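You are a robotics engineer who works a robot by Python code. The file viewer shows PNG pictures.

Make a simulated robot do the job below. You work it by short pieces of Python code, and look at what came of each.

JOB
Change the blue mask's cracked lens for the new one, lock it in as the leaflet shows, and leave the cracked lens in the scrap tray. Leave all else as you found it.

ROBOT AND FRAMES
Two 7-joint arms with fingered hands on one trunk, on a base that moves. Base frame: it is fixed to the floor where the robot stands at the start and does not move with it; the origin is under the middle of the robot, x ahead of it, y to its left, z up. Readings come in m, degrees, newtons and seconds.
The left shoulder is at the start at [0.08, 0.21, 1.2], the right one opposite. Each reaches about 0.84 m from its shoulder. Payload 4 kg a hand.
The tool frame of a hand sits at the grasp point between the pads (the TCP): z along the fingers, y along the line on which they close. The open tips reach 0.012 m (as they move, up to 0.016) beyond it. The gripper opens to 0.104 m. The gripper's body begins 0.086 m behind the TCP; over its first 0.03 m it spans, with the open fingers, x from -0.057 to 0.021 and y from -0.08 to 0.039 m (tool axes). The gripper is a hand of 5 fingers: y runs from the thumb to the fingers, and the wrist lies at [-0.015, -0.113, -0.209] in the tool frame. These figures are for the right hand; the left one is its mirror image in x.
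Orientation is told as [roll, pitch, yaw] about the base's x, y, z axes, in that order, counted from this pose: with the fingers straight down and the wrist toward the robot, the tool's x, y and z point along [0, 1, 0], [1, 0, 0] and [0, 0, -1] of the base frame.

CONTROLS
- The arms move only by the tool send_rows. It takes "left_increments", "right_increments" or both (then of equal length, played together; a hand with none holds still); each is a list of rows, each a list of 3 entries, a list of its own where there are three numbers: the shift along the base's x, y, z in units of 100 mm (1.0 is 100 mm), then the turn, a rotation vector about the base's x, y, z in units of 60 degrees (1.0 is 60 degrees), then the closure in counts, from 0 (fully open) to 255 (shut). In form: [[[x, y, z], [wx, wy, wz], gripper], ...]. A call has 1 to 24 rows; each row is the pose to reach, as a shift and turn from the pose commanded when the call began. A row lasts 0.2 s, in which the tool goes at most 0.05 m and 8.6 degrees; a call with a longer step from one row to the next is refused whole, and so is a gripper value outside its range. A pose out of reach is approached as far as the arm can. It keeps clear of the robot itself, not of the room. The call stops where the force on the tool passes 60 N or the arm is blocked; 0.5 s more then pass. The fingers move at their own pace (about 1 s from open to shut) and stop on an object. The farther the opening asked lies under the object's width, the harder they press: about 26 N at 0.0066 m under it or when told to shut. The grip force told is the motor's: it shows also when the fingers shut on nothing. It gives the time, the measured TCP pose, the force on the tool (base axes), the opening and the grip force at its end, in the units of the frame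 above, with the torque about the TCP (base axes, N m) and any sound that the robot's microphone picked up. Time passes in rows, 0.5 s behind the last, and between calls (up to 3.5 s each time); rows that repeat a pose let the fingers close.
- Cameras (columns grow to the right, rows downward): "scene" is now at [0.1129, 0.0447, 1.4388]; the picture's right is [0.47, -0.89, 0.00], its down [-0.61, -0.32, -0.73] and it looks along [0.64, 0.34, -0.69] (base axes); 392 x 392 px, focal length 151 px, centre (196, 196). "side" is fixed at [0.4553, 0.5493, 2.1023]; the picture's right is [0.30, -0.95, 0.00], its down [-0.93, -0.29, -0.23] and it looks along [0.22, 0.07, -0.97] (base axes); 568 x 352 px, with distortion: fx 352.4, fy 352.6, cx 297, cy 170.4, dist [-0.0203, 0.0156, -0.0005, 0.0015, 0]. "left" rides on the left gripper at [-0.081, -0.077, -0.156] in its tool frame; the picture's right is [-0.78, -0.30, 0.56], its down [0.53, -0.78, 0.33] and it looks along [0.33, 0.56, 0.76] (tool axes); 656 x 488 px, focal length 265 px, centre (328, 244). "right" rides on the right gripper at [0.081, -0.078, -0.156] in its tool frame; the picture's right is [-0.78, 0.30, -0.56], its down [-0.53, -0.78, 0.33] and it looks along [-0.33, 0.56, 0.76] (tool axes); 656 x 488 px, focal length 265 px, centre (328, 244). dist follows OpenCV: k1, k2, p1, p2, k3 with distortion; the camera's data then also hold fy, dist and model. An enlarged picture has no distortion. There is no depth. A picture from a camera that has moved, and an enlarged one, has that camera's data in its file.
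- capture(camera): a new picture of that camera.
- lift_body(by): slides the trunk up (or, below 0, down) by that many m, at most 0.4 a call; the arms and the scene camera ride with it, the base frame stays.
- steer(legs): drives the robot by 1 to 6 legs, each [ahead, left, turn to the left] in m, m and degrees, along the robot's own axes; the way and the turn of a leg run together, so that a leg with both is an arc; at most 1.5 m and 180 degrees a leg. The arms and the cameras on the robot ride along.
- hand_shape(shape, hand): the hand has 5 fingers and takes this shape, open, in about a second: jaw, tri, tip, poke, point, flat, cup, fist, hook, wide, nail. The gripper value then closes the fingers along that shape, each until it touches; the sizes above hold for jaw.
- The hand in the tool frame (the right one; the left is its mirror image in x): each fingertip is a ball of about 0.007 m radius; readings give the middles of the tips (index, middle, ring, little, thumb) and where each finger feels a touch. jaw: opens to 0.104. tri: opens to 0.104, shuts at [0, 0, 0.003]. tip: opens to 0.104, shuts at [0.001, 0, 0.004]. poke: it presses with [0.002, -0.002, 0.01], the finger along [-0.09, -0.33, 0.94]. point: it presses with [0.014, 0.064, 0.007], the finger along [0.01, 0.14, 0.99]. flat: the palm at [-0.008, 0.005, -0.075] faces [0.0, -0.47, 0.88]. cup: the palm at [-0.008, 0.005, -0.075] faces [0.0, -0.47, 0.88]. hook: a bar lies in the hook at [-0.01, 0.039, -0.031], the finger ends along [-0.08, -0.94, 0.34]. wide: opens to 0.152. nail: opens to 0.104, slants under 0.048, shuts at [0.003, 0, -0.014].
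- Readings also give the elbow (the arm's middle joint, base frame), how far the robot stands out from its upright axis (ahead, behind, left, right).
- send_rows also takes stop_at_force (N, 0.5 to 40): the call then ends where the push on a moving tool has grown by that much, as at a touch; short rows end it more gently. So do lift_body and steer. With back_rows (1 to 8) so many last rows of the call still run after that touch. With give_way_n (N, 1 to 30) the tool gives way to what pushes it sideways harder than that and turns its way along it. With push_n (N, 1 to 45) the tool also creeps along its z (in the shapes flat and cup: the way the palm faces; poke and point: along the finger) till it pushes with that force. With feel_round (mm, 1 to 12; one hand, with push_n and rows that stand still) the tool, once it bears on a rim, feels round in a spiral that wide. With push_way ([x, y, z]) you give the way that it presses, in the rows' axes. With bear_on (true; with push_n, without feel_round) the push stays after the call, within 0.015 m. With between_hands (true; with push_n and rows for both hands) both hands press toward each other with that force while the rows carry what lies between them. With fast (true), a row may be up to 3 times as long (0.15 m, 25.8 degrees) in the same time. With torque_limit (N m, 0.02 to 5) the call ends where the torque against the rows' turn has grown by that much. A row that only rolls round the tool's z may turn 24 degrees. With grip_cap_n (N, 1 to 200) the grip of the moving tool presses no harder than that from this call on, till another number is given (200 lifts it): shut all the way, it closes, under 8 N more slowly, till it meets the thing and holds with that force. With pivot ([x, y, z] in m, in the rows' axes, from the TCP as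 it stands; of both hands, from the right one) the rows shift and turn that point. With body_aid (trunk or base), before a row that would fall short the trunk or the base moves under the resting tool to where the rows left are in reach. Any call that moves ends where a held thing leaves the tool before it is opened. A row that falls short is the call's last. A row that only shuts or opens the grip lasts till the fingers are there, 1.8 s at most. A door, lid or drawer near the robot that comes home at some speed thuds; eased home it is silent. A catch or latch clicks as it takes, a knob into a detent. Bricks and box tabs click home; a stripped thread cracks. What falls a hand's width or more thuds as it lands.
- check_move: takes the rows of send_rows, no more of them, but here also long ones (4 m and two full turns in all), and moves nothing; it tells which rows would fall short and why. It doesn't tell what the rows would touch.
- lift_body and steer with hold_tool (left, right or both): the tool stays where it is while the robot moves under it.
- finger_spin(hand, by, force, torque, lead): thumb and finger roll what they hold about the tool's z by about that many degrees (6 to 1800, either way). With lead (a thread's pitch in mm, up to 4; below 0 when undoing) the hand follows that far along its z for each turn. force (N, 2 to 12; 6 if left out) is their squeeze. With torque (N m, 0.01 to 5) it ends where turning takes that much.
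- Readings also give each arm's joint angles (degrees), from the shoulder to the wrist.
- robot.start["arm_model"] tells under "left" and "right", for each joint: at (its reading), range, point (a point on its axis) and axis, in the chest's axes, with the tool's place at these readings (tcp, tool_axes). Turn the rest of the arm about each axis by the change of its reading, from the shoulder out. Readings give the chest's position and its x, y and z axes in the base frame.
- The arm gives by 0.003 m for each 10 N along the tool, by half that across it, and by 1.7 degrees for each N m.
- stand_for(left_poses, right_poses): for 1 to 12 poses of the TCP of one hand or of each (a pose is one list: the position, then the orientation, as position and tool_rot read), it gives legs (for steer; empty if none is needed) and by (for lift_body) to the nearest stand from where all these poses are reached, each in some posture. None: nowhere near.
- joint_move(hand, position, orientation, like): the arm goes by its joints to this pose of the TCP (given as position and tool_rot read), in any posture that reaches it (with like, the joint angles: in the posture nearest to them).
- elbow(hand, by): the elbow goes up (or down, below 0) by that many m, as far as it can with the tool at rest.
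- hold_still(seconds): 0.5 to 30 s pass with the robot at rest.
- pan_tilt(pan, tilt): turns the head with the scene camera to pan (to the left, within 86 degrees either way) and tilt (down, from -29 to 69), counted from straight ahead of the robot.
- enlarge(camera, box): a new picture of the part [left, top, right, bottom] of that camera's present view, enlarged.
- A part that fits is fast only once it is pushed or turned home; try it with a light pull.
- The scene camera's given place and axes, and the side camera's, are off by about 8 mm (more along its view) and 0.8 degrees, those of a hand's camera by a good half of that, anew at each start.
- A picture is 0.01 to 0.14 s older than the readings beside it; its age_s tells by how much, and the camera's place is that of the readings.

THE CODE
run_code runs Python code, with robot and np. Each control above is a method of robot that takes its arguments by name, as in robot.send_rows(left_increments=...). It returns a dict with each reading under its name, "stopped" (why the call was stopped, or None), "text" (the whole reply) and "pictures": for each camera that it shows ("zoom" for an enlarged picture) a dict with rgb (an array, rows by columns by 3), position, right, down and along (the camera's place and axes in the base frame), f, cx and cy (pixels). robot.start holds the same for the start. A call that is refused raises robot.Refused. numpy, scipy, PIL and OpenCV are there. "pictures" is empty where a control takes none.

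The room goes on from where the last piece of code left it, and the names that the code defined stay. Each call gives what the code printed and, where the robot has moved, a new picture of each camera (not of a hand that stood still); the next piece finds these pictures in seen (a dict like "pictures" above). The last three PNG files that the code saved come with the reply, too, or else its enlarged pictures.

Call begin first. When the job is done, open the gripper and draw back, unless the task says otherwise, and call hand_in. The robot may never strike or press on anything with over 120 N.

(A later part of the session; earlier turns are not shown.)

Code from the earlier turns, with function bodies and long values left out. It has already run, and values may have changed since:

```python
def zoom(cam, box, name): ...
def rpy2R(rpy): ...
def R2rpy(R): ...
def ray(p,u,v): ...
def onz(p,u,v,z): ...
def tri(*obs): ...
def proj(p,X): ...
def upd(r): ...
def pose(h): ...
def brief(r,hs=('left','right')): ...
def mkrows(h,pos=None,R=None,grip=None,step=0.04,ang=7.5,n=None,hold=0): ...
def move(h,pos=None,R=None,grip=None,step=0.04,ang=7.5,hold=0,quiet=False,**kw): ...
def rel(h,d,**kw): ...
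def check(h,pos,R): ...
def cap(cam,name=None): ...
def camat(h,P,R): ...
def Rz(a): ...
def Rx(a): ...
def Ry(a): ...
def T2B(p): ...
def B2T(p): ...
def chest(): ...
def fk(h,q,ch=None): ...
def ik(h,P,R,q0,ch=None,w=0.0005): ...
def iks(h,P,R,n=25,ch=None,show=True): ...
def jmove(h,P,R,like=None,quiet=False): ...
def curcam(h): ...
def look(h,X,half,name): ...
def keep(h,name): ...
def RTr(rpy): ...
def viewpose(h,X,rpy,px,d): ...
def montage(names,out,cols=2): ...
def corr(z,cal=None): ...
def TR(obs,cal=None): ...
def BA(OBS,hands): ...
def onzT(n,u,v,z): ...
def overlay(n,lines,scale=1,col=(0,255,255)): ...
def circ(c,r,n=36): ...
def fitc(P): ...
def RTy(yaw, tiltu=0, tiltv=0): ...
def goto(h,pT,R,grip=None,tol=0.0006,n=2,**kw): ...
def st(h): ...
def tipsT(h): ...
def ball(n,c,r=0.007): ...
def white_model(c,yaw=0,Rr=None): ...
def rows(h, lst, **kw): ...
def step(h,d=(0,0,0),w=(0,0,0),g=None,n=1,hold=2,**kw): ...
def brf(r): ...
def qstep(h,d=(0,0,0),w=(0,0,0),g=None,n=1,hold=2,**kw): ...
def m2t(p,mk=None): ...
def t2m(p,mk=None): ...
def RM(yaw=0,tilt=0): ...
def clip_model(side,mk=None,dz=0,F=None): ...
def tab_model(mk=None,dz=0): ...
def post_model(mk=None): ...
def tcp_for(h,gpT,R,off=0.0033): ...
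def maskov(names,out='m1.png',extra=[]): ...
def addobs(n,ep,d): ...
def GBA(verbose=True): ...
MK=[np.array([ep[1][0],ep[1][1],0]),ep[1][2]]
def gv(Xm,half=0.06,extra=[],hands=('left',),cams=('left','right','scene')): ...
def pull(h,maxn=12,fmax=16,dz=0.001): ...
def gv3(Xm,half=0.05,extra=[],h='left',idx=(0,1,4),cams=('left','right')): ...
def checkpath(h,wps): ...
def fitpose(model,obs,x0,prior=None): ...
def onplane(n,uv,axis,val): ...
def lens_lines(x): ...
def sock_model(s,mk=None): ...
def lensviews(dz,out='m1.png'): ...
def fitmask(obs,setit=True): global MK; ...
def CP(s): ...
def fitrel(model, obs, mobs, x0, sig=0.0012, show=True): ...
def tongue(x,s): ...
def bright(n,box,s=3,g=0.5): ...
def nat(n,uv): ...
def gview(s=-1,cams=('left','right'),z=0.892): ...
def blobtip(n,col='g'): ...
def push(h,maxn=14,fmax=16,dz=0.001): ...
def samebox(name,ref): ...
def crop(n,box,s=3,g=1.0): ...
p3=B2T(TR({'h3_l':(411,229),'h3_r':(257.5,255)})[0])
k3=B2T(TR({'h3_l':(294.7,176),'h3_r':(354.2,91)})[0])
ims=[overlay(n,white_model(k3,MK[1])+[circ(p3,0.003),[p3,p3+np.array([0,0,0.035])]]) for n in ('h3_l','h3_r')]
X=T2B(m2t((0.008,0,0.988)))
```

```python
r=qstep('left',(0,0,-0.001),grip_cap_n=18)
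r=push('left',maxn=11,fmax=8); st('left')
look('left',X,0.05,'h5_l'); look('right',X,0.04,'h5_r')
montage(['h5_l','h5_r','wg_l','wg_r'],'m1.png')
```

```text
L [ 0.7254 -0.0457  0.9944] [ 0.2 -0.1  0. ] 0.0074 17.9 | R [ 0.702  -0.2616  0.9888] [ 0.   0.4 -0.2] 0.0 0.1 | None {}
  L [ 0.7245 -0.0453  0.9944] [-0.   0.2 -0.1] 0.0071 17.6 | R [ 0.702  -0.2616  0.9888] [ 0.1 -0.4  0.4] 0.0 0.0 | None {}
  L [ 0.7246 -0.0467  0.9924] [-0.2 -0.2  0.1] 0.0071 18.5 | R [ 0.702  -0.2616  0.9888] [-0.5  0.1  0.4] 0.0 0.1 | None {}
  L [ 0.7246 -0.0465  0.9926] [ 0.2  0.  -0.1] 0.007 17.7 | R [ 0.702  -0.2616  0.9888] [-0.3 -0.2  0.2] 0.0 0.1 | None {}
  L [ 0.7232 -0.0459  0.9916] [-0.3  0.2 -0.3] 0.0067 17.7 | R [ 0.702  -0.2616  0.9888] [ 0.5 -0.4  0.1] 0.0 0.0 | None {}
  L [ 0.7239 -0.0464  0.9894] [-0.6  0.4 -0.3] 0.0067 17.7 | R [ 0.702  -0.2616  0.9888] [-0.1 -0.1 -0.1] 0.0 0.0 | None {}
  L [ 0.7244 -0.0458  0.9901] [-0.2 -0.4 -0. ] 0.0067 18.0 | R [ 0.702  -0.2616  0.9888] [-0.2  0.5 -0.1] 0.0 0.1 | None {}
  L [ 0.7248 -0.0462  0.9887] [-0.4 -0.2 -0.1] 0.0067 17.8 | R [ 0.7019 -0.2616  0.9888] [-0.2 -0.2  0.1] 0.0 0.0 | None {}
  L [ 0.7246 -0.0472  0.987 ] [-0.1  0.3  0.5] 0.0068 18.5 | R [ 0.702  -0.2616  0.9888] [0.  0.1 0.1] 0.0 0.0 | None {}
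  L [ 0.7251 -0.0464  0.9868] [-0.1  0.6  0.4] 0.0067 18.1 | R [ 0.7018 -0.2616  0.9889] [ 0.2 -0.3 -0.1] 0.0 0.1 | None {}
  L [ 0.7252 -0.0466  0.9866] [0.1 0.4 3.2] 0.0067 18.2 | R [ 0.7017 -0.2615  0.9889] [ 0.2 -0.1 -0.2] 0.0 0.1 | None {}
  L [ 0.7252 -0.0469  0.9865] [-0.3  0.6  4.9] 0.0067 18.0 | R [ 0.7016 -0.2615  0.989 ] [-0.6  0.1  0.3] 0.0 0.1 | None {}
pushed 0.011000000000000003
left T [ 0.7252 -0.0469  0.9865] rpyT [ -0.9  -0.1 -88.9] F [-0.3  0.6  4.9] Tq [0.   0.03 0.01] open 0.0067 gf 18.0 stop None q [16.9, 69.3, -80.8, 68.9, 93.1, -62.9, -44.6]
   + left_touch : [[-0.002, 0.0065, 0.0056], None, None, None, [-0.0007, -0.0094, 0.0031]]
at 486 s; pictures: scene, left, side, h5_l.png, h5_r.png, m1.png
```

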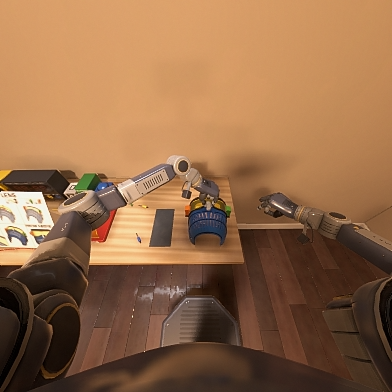

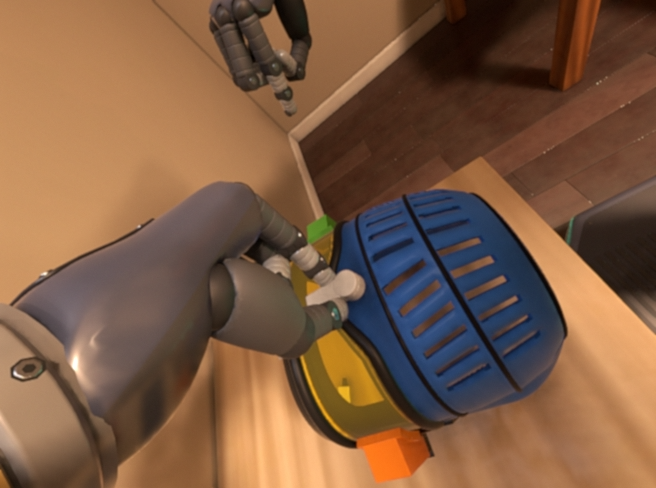

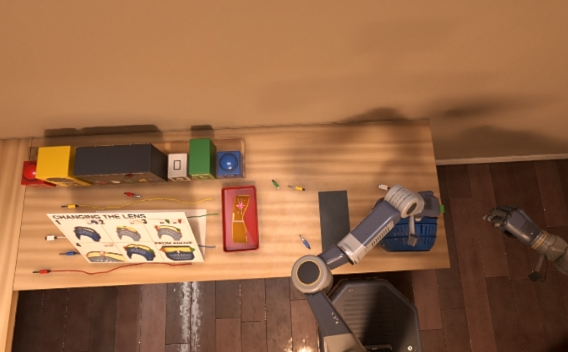

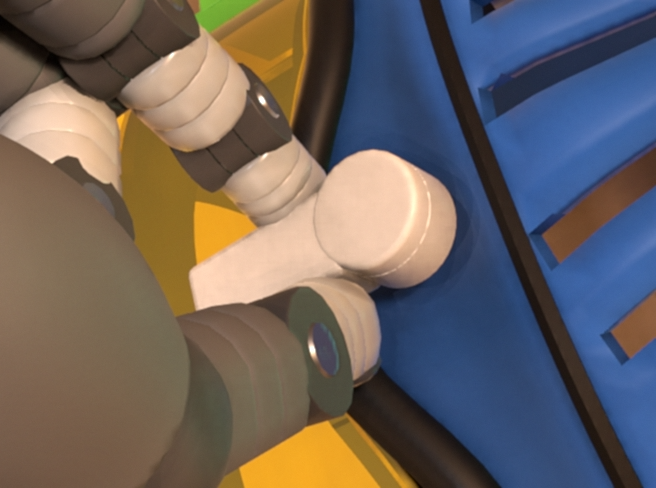

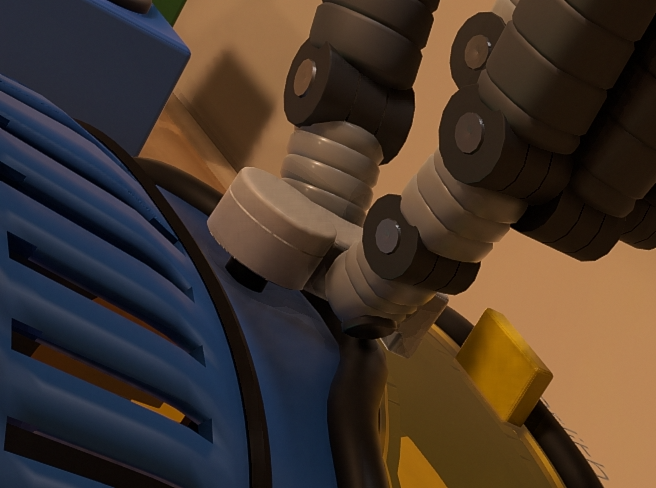

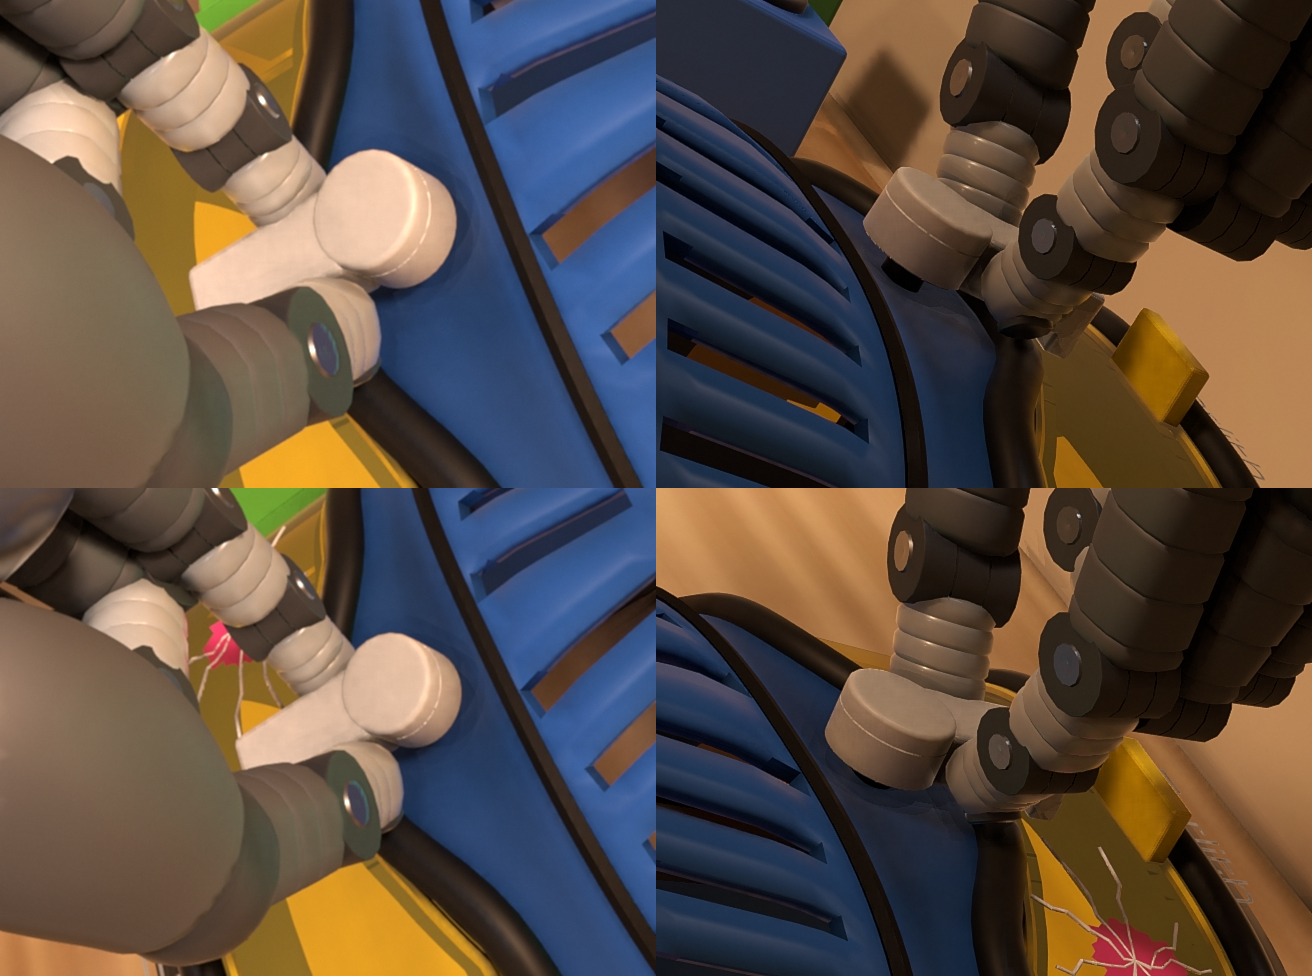

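```python
r=push('left',maxn=5,fmax=9.5,dz=0.0007); st('left')
look('left',X,0.05,'h6_l'); look('right',X,0.04,'h6_r')
montage(['h6_l','h6_r','h5_l','h5_r'],'m1.png')
```

```text
L [ 0.7244 -0.0469  0.9862] [-0.8  0.6  6.3] 0.0067 17.9 | R [ 0.7015 -0.2615  0.9891] [-0.4  0.1 -0. ] 0.0 0.0 | None {}
  L [ 0.7242 -0.0467  0.9862] [1.  0.  6.9] 0.0067 18.7 | R [ 0.7017 -0.2617  0.9889] [-0.2  0.   0. ] 0.0 0.1 | None {}
  L [ 0.7242 -0.0468  0.9861] [-0.3 -0.2  8.6] 0.0067 18.1 | R [ 0.7014 -0.2616  0.9891] [-0.  -0.2 -0. ] 0.0 0.0 | None {}
  L [ 0.7242 -0.0468  0.9861] [-0.3 -0.4  8.3] 0.0067 17.5 | R [ 0.7015 -0.2617  0.989 ] [-0.3 -0.6 -0.1] 0.0 0.0 | None {}
  L [ 0.7244 -0.0474  0.986 ] [-0.6  0.6 10.4] 0.0067 17.8 | R [ 0.7015 -0.2614  0.989 ] [ 0.2  0.1 -0.2] 0.0 0.1 | None {}
pushed 0.0035
left T [ 0.7244 -0.0474  0.986 ] rpyT [ -0.7  -0.3 -88.8] F [-0.6  0.6 10.4] Tq [-0.09  0.05 -0.03] open 0.0067 gf 17.8 stop None q [16.8, 69.1, -80.6, 68.7, 93.1, -62.8, -44.9]
   + left_touch : [[-0.0022, 0.006, 0.0064], None, None, None, [-0.0008, -0.0102, 0.0031]]
at 489 s; pictures: scene, side, h6_l.png, h6_r.png, m1.png
```

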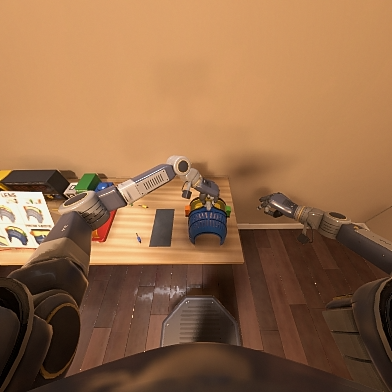

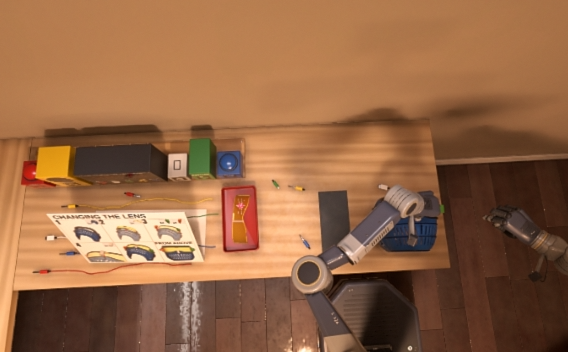

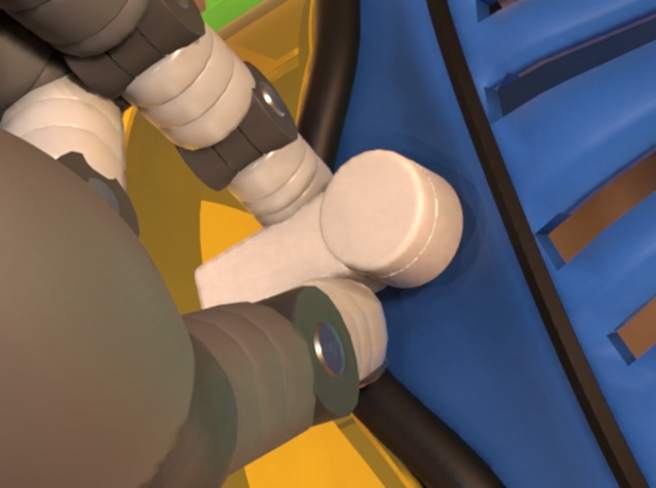

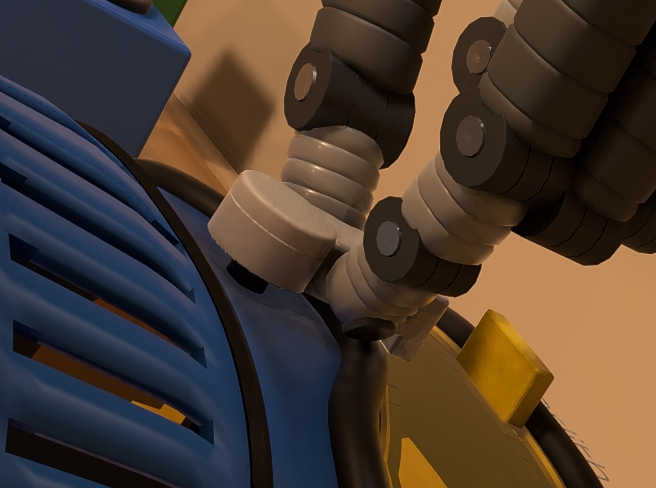

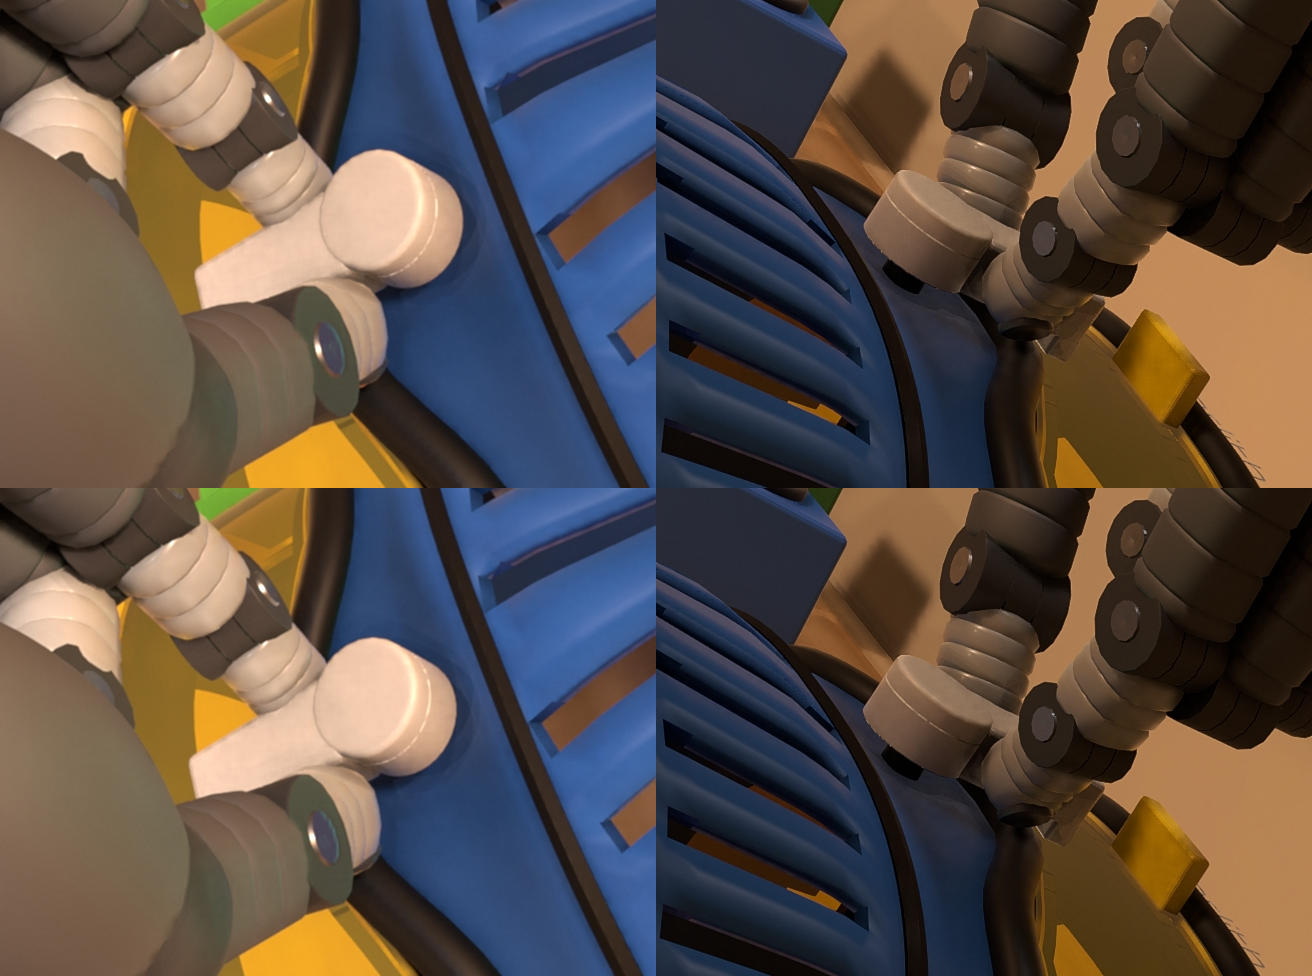

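```python
for i in range(7):
    r=qstep('left',(0,0,0.001))
    if r['left_mean force'][2]<1.0: break
st('left')
r=qstep('left',(0,0,0),g=235,hold=3,grip_cap_n=8); st('left')
r=qstep('left',(0,0,0),g=220,hold=3); st('left')
r=qstep('left',(0,0,0),g=205,hold=3); st('left')
look('left',X,0.05,'h7_l'); look('right',X,0.04,'h7_r')
montage(['h7_l','h7_r','h6_l','h6_r'],'m1.png')
```

```text
L [ 0.7244 -0.0472  0.986 ] [-0.9 -0.2  8.9] 0.0067 17.6 | R [ 0.7016 -0.2616  0.989 ] [ 0.2  0.2 -0.2] 0.0 0.1 | None {}
  L [ 0.7242 -0.0472  0.9861] [ 0.8 -0.5  6.6] 0.0067 18.1 | R [ 0.7018 -0.2617  0.9889] [-0.1  0.2 -0.3] 0.0 0.0 | None {}
  L [ 0.7242 -0.0471  0.9862] [-0.2 -0.8  5.4] 0.0067 18.0 | R [ 0.7018 -0.2617  0.9889] [-0.4  0.2 -0.4] 0.0 0.2 | None {}
  L [ 0.7242 -0.0468  0.9862] [-0.8 -1.1  2.6] 0.0066 17.8 | R [ 0.702  -0.2616  0.9888] [-0.3  0.3  0.1] 0.0 0.0 | None {}
  L [ 0.7243 -0.0469  0.9863] [-0.   0.1  2.3] 0.006 18.0 | R [ 0.702  -0.2616  0.9889] [-0.3  0.1 -0. ] 0.0 0.1 | None {}
  L [ 0.7247 -0.0466  0.9864] [ 0.1 -0.7  0.3] 0.0056 17.7 | R [ 0.7021 -0.2616  0.9881] [ 0.2 -0.1  0.3] 0.0 0.0 | None {}
left T [ 0.7247 -0.0466  0.9864] rpyT [ -0.8   0.1 -88.9] F [ 0.1 -0.7  0.3] Tq [0.04 0.01 0.01] open 0.0056 gf 17.7 stop None q [16.9, 69.3, -80.6, 69.1, 92.8, -63.2, -44.3]
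   + left_touch : [[-0.0008, 0.0048, 0.0033], None, None, None, [-0.0007, -0.0092, 0.0025]]
  L [ 0.7247 -0.0468  0.9866] [ 0.2 -0.1  0.2] 0.0121 3.5 | R [ 0.702  -0.2615  0.9881] [-0.3  0.   0.4] 0.0 0.0 | None {}
left T [ 0.7247 -0.0468  0.9866] rpyT [ -0.8   0.  -88.9] F [ 0.2 -0.1  0.2] Tq [-0.04 -0.01 -0.01] open 0.0121 gf 3.5 stop None q [16.9, 69.4, -80.6, 69.1, 92.8, -63.2, -44.3]
   + left_touch : [[-0.0002, 0.0037, 0.0046], None, None, None, [-0.0005, -0.0098, 0.003]]
  L [ 0.7247 -0.0468  0.9866] [ 0.1 -0.3 -0.2] 0.0154 0.1 | R [ 0.702  -0.2615  0.9881] [-0.  -0.  -0.1] 0.0 0.1 | None {}
left T [ 0.7247 -0.0468  0.9866] rpyT [ -0.8   0.  -88.9] F [ 0.1 -0.3 -0.2] Tq [ 0.02 -0.01  0.01] open 0.0154 gf 0.1 stop None q [16.9, 69.3, -80.6, 69.1, 92.8, -63.2, -44.3]
  L [ 0.7247 -0.0468  0.9866] [-0.1  0.2 -0.3] 0.0209 0.0 | R [ 0.702  -0.2615  0.9881] [-0.2  0.  -0.1] 0.0 0.0 | None {}
left T [ 0.7247 -0.0468  0.9866] rpyT [ -0.8   0.  -88.9] F [-0.1  0.2 -0.3] Tq [-0.02  0.03 -0.01] open 0.0209 gf 0.0 stop None q [16.9, 69.3, -80.6, 69.1, 92.8, -63.2, -44.3]
at 497 s; pictures: scene, left, side, h7_l.png, h7_r.png, m1.png
```

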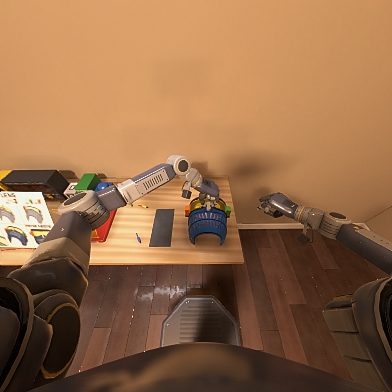

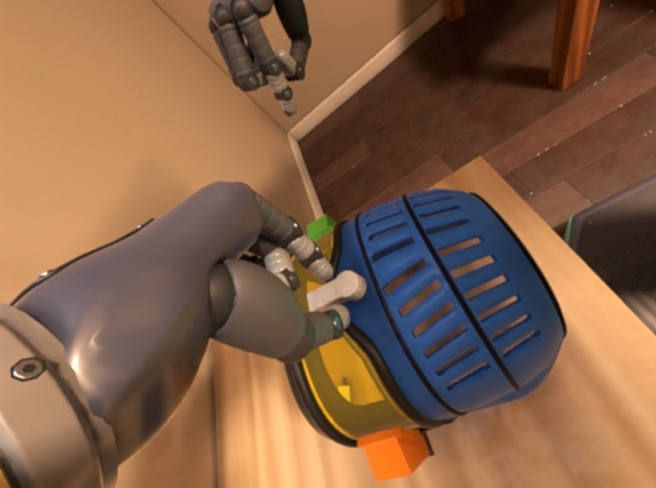

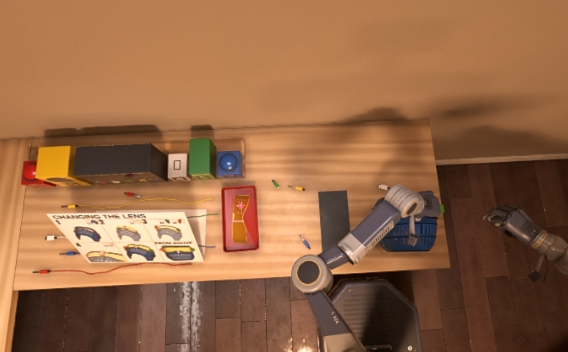

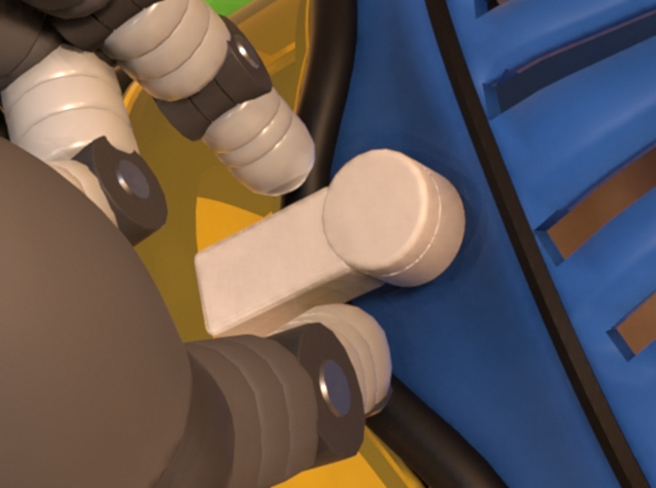

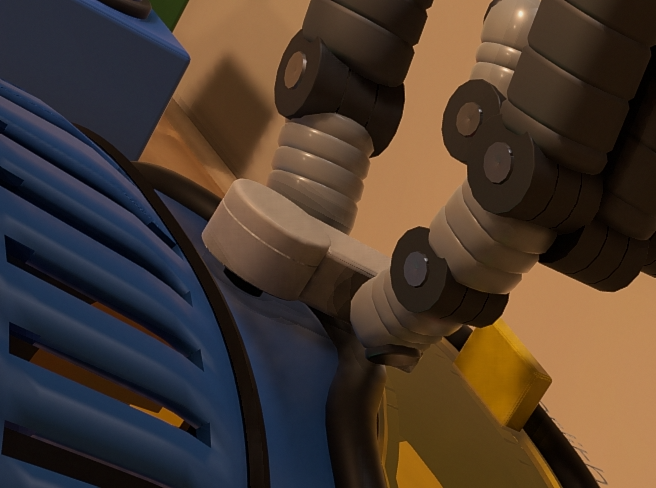

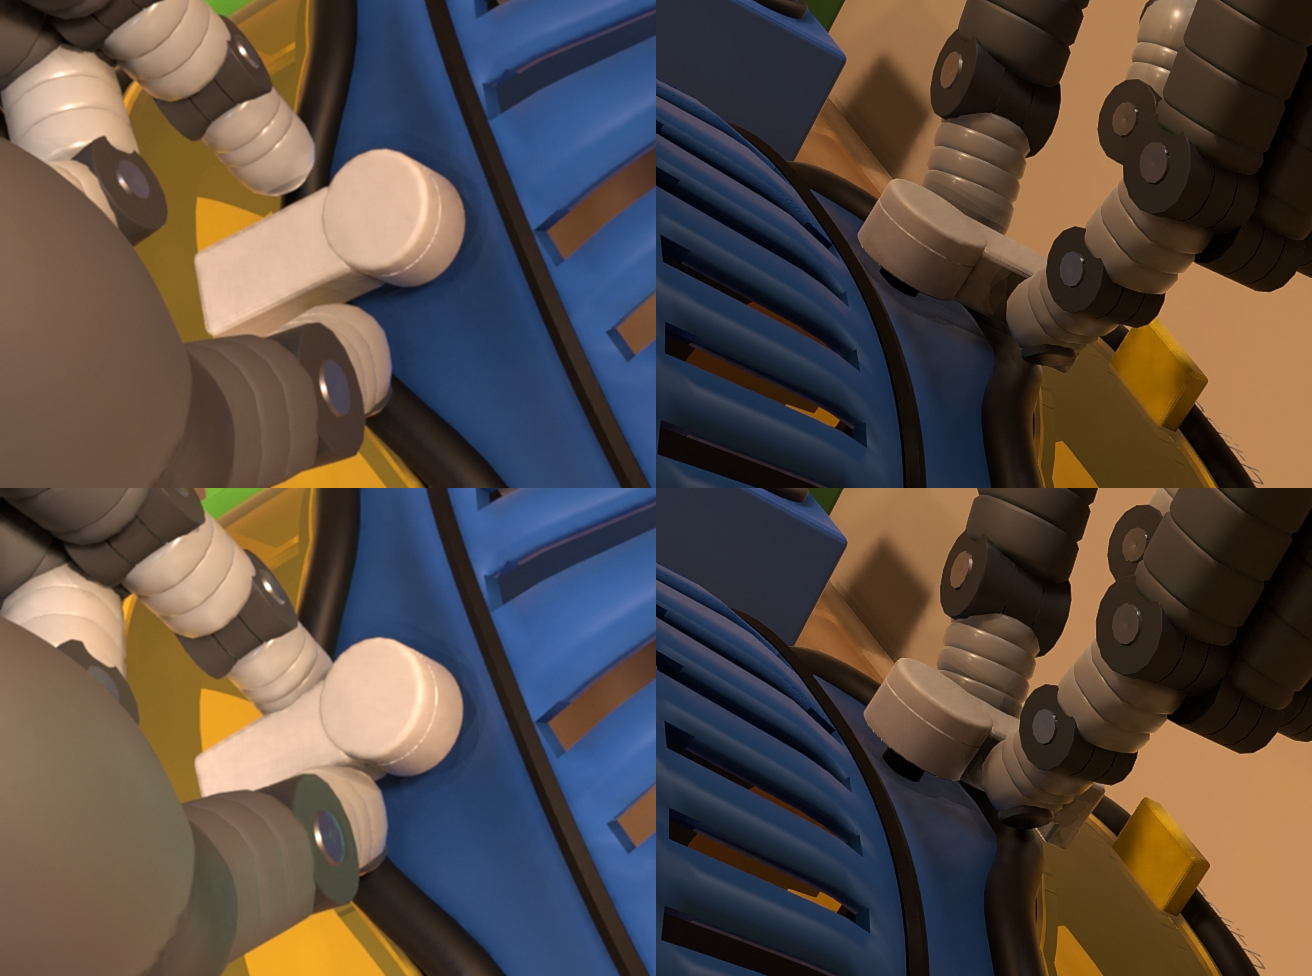

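```python
k7=B2T(TR({'h7_l':(375,209),'h7_r':(284,213)})[0]); print(k7)
kg=B2T(TR({'wg_l':(388,196),'wg_r':(241,209)})[0]); print(kg)
ims=[overlay(n,white_model(k7,MK[1])+tab_model()) for n in ('h7_l','h7_r')]+[overlay(n,white_model(kg,MK[1])+tab_model()) for n in ('wg_l','wg_r')]
montage(ims,'m1.png')
r=qstep('left',(0,0,0.003),n=2); st('left')
```

```text
[ 0.7089 -0.0454  0.9874]
[ 0.7086 -0.0445  0.9888]
  L [ 0.7254 -0.0461  0.9909] [ 0.1 -0.2  0.2] 0.0209 0.1 | R [ 0.7019 -0.2614  0.9881] [-0.1 -0.1 -0.2] 0.0 0.1 | None {}
left T [ 0.7254 -0.0461  0.9909] rpyT [ -0.8   0.  -88.9] F [ 0.1 -0.2  0.2] Tq [-0.01 -0.04 -0.05] open 0.0209 gf 0.1 stop None q [17.0, 70.1, -81.3, 69.2, 93.6, -62.9, -44.3]
at 498 s; pictures: scene, left, side, m1.png
```

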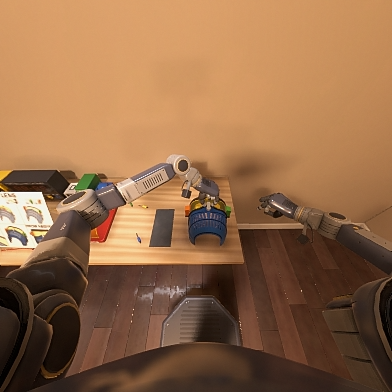

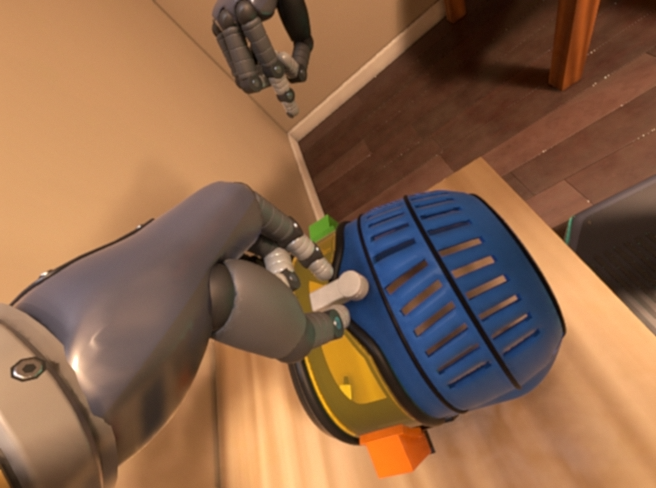

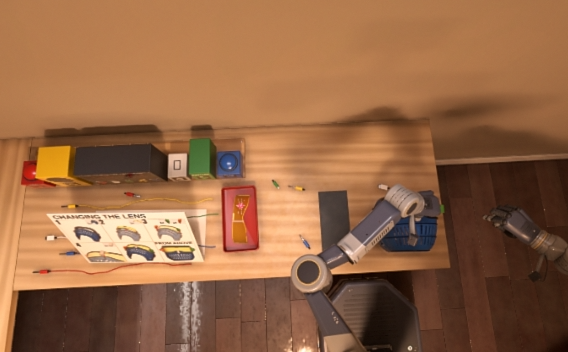

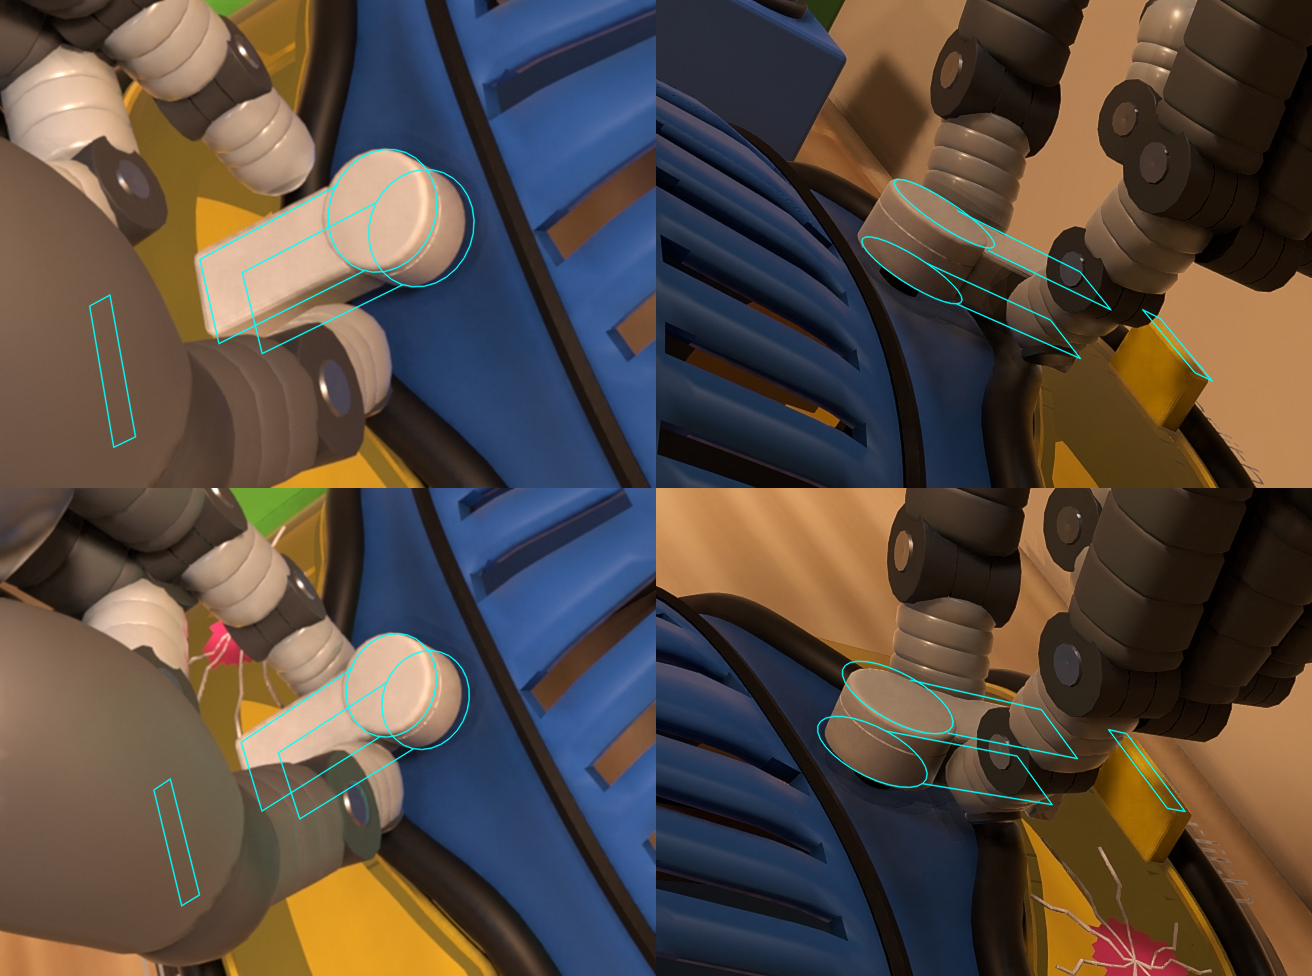

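```python
r=qstep('left',(-0.0005,0.0008,0),g=225,hold=2,grip_cap_n=6)
r=qstep('left',(0,0,0),g=255,hold=4,grip_cap_n=6); st('left')
r=qstep('left',(0,0,0),g=255,hold=3,grip_cap_n=16); st('left')
r=push('left',maxn=7,fmax=8,dz=0.0008); st('left')
look('left',X,0.05,'h8_l'); look('right',X,0.04,'h8_r')
montage(['h8_l','h8_r','h7_l','h7_r'],'m1.png')
```

```text
L [ 0.7234 -0.0453  0.9891] [-0.2  0.1  0.4] 0.015 6.3 | R [ 0.702  -0.2615  0.9881] [ 0.  -0.4 -0. ] 0.0 0.0 | None {}
  L [ 0.7234 -0.0453  0.9891] [ 0.1 -0.   0.1] 0.0151 6.2 | R [ 0.702  -0.2615  0.9881] [-0.2  0.1  0. ] 0.0 0.1 | None {}
left T [ 0.7234 -0.0453  0.9891] rpyT [ -0.8   0.  -88.9] F [ 0.1 -0.   0.1] Tq [0.   0.   0.01] open 0.0151 gf 6.2 stop None q [17.3, 69.9, -81.3, 69.4, 93.5, -62.9, -44.3]
   + left_touch : [[-0.0002, 0.0076, 0.003], None, None, None, [-0.0011, -0.0058, 0.0029]]
  L [ 0.7233 -0.0452  0.989 ] [-0.1  0.3  0.1] 0.0131 16.0 | R [ 0.7019 -0.2615  0.9881] [-0.   0.2 -0.3] 0.0 0.0 | None {}
left T [ 0.7233 -0.0452  0.989 ] rpyT [ -0.8   0.  -88.9] F [-0.1  0.3  0.1] Tq [-0.04 -0.01  0.  ] open 0.0131 gf 16.0 stop None q [17.3, 69.9, -81.4, 69.4, 93.5, -62.9, -44.3]
   + left_touch : [[0.0002, 0.0082, 0.0027], None, None, None, [0.0002, -0.0054, 0.0024]]
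  L [ 0.7249 -0.0448  0.9896] [0.1 0.1 0.2] 0.0131 16.0 | R [ 0.7019 -0.2615  0.9881] [-0.  -0.2 -0.1] 0.0 0.0 | None {}
  L [ 0.725  -0.0448  0.9894] [-0.6  0.5  1. ] 0.0131 16.4 | R [ 0.7019 -0.2615  0.9882] [-0.4  0.  -0.2] 0.0 0.0 | None {}
  L [ 0.725  -0.0448  0.9895] [-0.4  0.3  4.1] 0.0132 15.7 | R [ 0.7018 -0.2613  0.9882] [-0.3  0.2 -0.1] 0.0 0.1 | None {'heard': 'snap'}
   + heard : snap
pushed 0.0024000000000000002
left T [ 0.725  -0.0448  0.9895] rpyT [ -0.8  -0.1 -88.9] F [-0.4  0.3  4.1] Tq [ 0.    0.01 -0.05] open 0.0132 gf 15.7 stop None q [17.2, 69.8, -81.3, 69.2, 93.5, -62.8, -44.5]
   + left_touch : [[-0.0006, 0.0081, 0.0029], None, None, None, [0.0002, -0.0057, 0.0011]]
   + heard : snap
at 504 s; pictures: scene, left, side, h8_l.png, h8_r.png, m1.png
```

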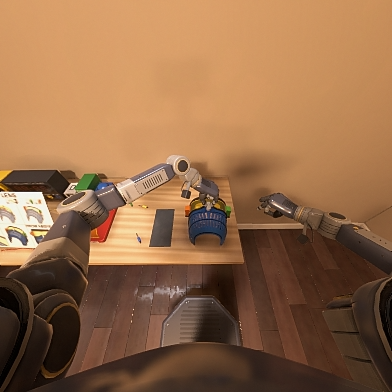

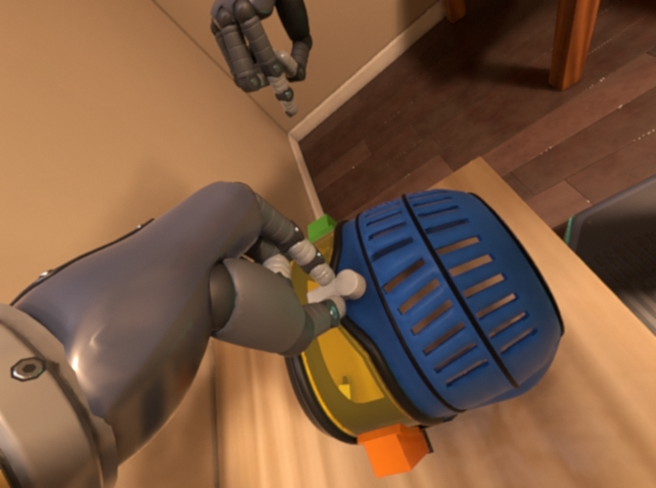

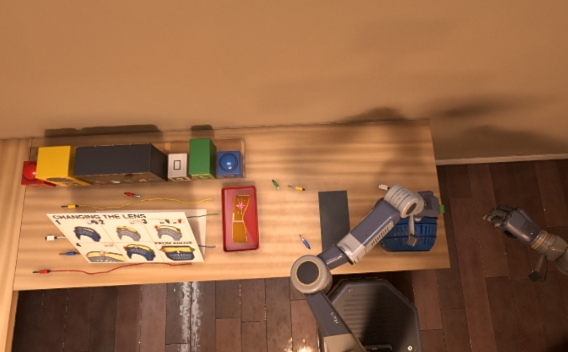

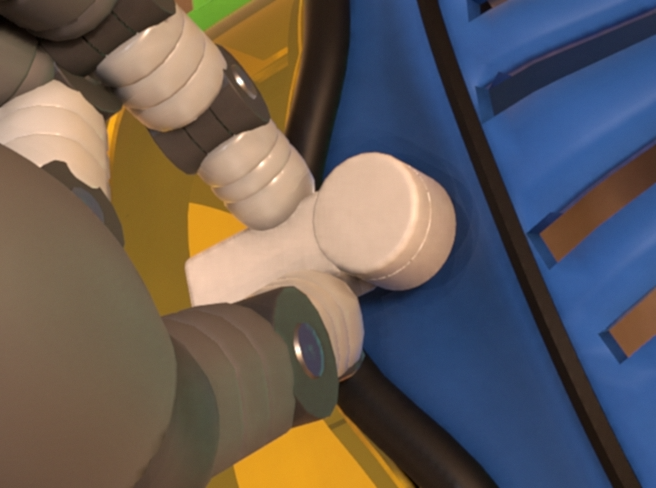

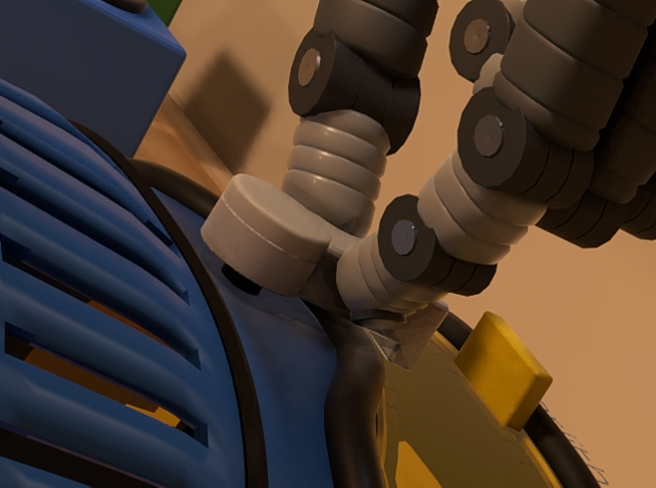

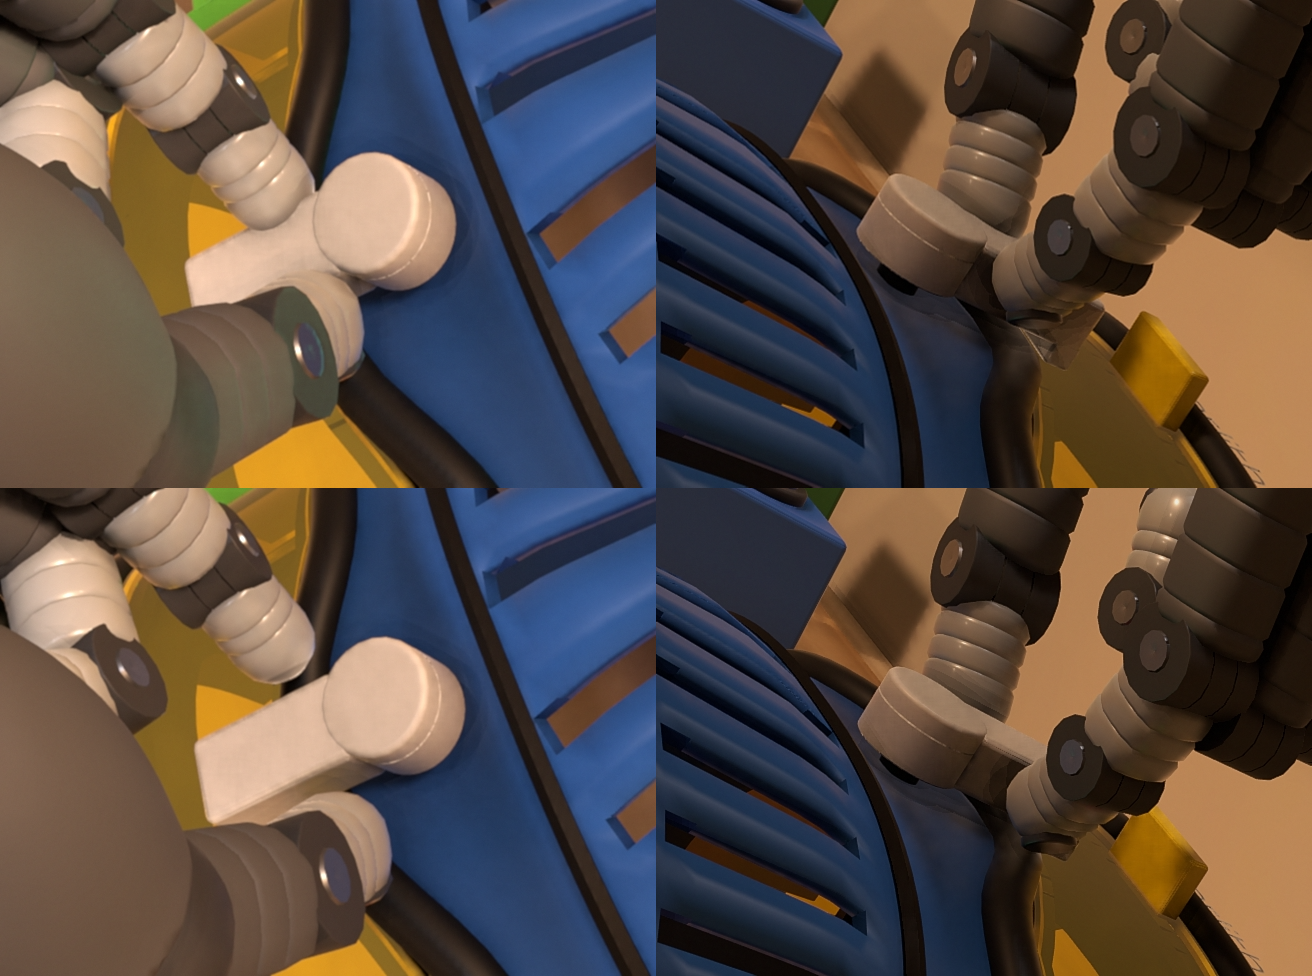

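```python
tot=0
for i in range(8):
    r=qstep('left',(0,0,0.0005),hold=3); tot+=0.0005
    if 'heard' in r or r['left_mean force'][2]<-1.4: break
print(tot)
look('right',X,0.04,'h9_r')
for i in range(6):
    r=qstep('left',(0,0,-0.0005),hold=3)
    if 'heard' in r or r['left_mean force'][2]>0.2: break
st('left')
montage(['h8_r','h9_r'],'m1.png')
```

```text
L [ 0.7249 -0.0445  0.99  ] [-0.1  1.2  3.8] 0.0132 16.3 | R [ 0.7021 -0.2614  0.9881] [-0.2  0.1 -0.1] 0.0 0.0 | None {}
  L [ 0.7248 -0.0448  0.9901] [-0.5  2.2  2.1] 0.0132 16.1 | R [ 0.7018 -0.2612  0.9883] [ 0.2 -0.3  0.2] 0.0 0.0 | None {}
  L [ 0.7239 -0.0451  0.9899] [1.  2.3 2.1] 0.0136 16.1 | R [ 0.702  -0.2611  0.9882] [-0.   0.   0.1] 0.0 0.0 | None {}
  L [ 0.7239 -0.045   0.9899] [1.2 2.2 2. ] 0.013 15.9 | R [ 0.702  -0.2611  0.9883] [-0.1 -0.1  0. ] 0.0 0.1 | None {}
  L [ 0.7239 -0.0447  0.9906] [1.3 2.2 0.8] 0.0129 16.1 | R [ 0.702  -0.2612  0.9882] [-0.  -0.  -0.2] 0.0 0.0 | None {}
  L [ 0.7237 -0.0447  0.9906] [1.4 2.4 1. ] 0.0129 15.8 | R [ 0.702  -0.2612  0.9882] [-0.2  0.2 -0.4] 0.0 0.1 | None {}
  L [ 0.7238 -0.0445  0.9908] [ 1.1  1.6 -0. ] 0.0128 15.6 | R [ 0.702  -0.2613  0.9882] [ 0.1  0.3 -0. ] 0.0 0.0 | None {}
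  L [ 0.7241 -0.046   0.9911] [-0.2  0.8 -1.5] 0.0125 15.9 | R [ 0.702  -0.2615  0.9882] [ 0.1  0.1 -0.2] 0.0 0.0 | None {}
0.004
  L [ 0.7237 -0.0461  0.9907] [-0.9  0.7 -0.4] 0.0125 16.8 | R [ 0.702  -0.2615  0.9881] [-0.  -0.1 -0.2] 0.0 0.0 | None {}
  L [ 0.722  -0.0457  0.99  ] [-0.8  0.7  0.4] 0.0125 16.2 | R [ 0.7019 -0.2615  0.9882] [-0.3  0.1  0.1] 0.0 0.2 | None {}
left T [ 0.722  -0.0457  0.99  ] rpyT [ -0.8   0.2 -88.9] F [-0.8  0.7  0.4] Tq [-0.01  0.   -0.05] open 0.0125 gf 16.2 stop None q [17.3, 69.8, -81.2, 69.8, 93.2, -63.0, -44.0]
   + left_touch : [[-0.001, 0.0082, 0.0031], None, None, None, [-0.0014, -0.0055, 0.0031]]
at 514 s; pictures: scene, side, h9_r.png, m1.png
```

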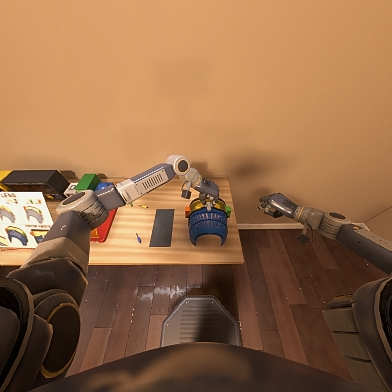

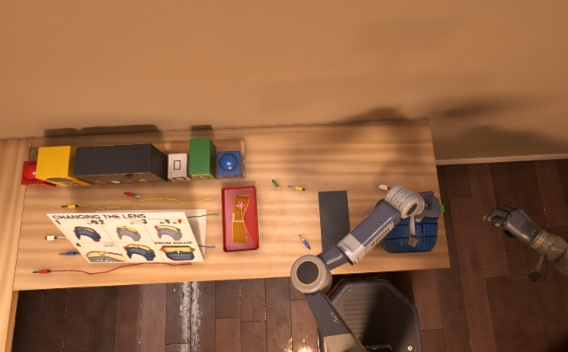

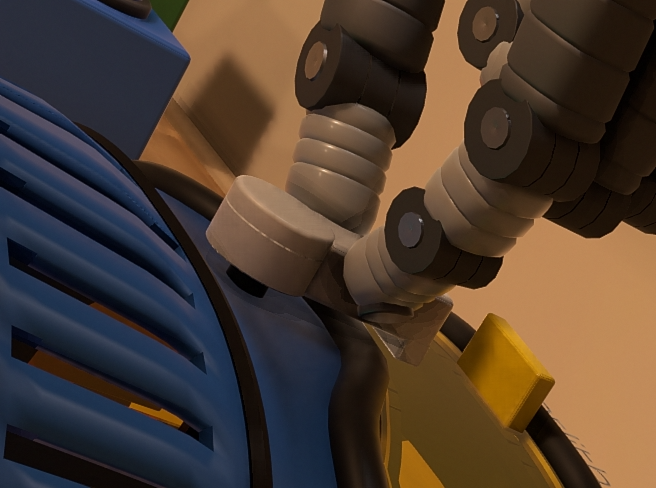

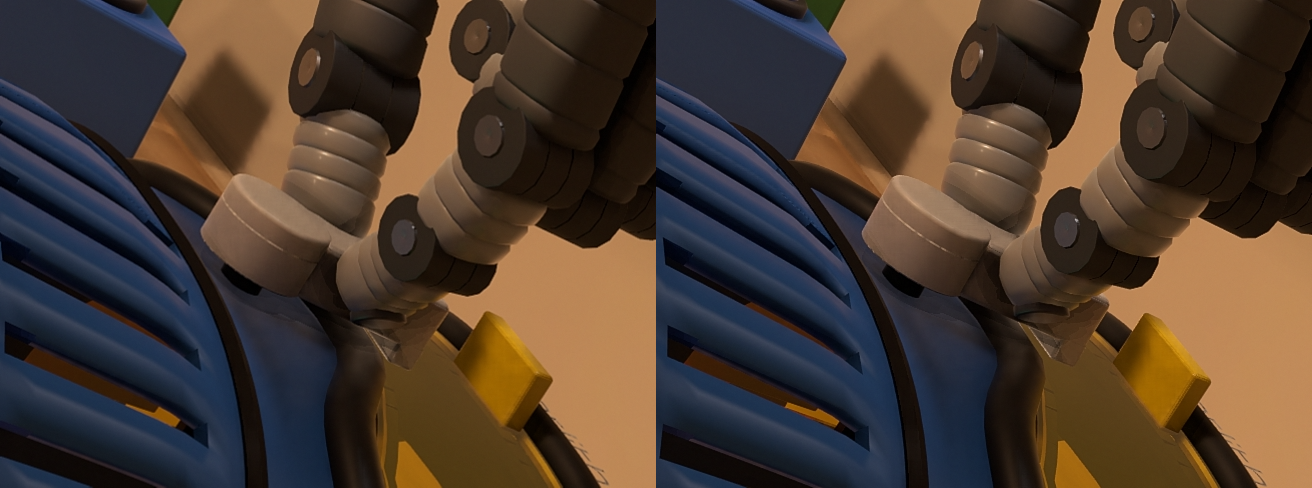

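```python
r=qstep('left',(0,0,0),g=225,hold=3,grip_cap_n=8)
r=qstep('left',(0,0,0),g=205,hold=2)
r=qstep('left',(0,0,0),g=180,hold=2); st('left')
r=qstep('left',(0,0,0.03),n=6,stop_at_force=3)
r=qstep('left',(0,0,0.06),n=4); st('left')
look('left',T2B(m2t((0.0,0,0.95))),0.15,'f_l'); look('right',X,0.04,'f_r')
montage(['f_l','f_r'],'m1.png')
```

```text
L [ 0.7221 -0.0457  0.99  ] [-1.1  0.1  1. ] 0.014 0.1 | R [ 0.7019 -0.2615  0.9881] [-0.1  0.   0.1] 0.0 0.1 | None {}
  L [ 0.7239 -0.0461  0.9904] [-0.5  0.1  0.2] 0.0186 0.1 | R [ 0.702  -0.2615  0.9881] [ 0.2 -0.1 -0.1] 0.0 0.1 | None {}
  L [ 0.7237 -0.0461  0.9904] [0.1 0.2 0.2] 0.0302 0.1 | R [ 0.702  -0.2615  0.9881] [ 0.1 -0.  -0. ] 0.0 0.1 | None {}
left T [ 0.7237 -0.0461  0.9904] rpyT [ -0.8   0.2 -88.9] F [0.1 0.2 0.2] Tq [-0.03 -0.02  0.01] open 0.0302 gf 0.1 stop None q [17.3, 69.8, -81.1, 69.7, 93.2, -63.0, -44.0]
  L [ 0.7245 -0.0464  1.0198] [-0.  -0.1 -0.2] 0.0302 0.0 | R [ 0.702  -0.2615  0.9881] [ 0.2 -0.3 -0. ] 0.0 0.0 | None {}
  L [ 0.7237 -0.0463  1.0798] [ 0.  -0.3  0.3] 0.0302 0.0 | R [ 0.702  -0.2615  0.9881] [-0.1 -0.1  0.1] 0.0 0.1 | None {}
left T [ 0.7237 -0.0463  1.0798] rpyT [ -0.8   0.2 -88.9] F [ 0.  -0.3  0.3] Tq [-0.   -0.01 -0.01] open 0.0302 gf 0.0 stop None q [16.7, 78.9, -75.3, 72.2, 97.3, -70.8, -37.9]
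at 520 s; pictures: scene, left, side, f_l.png, f_r.png, m1.png
```

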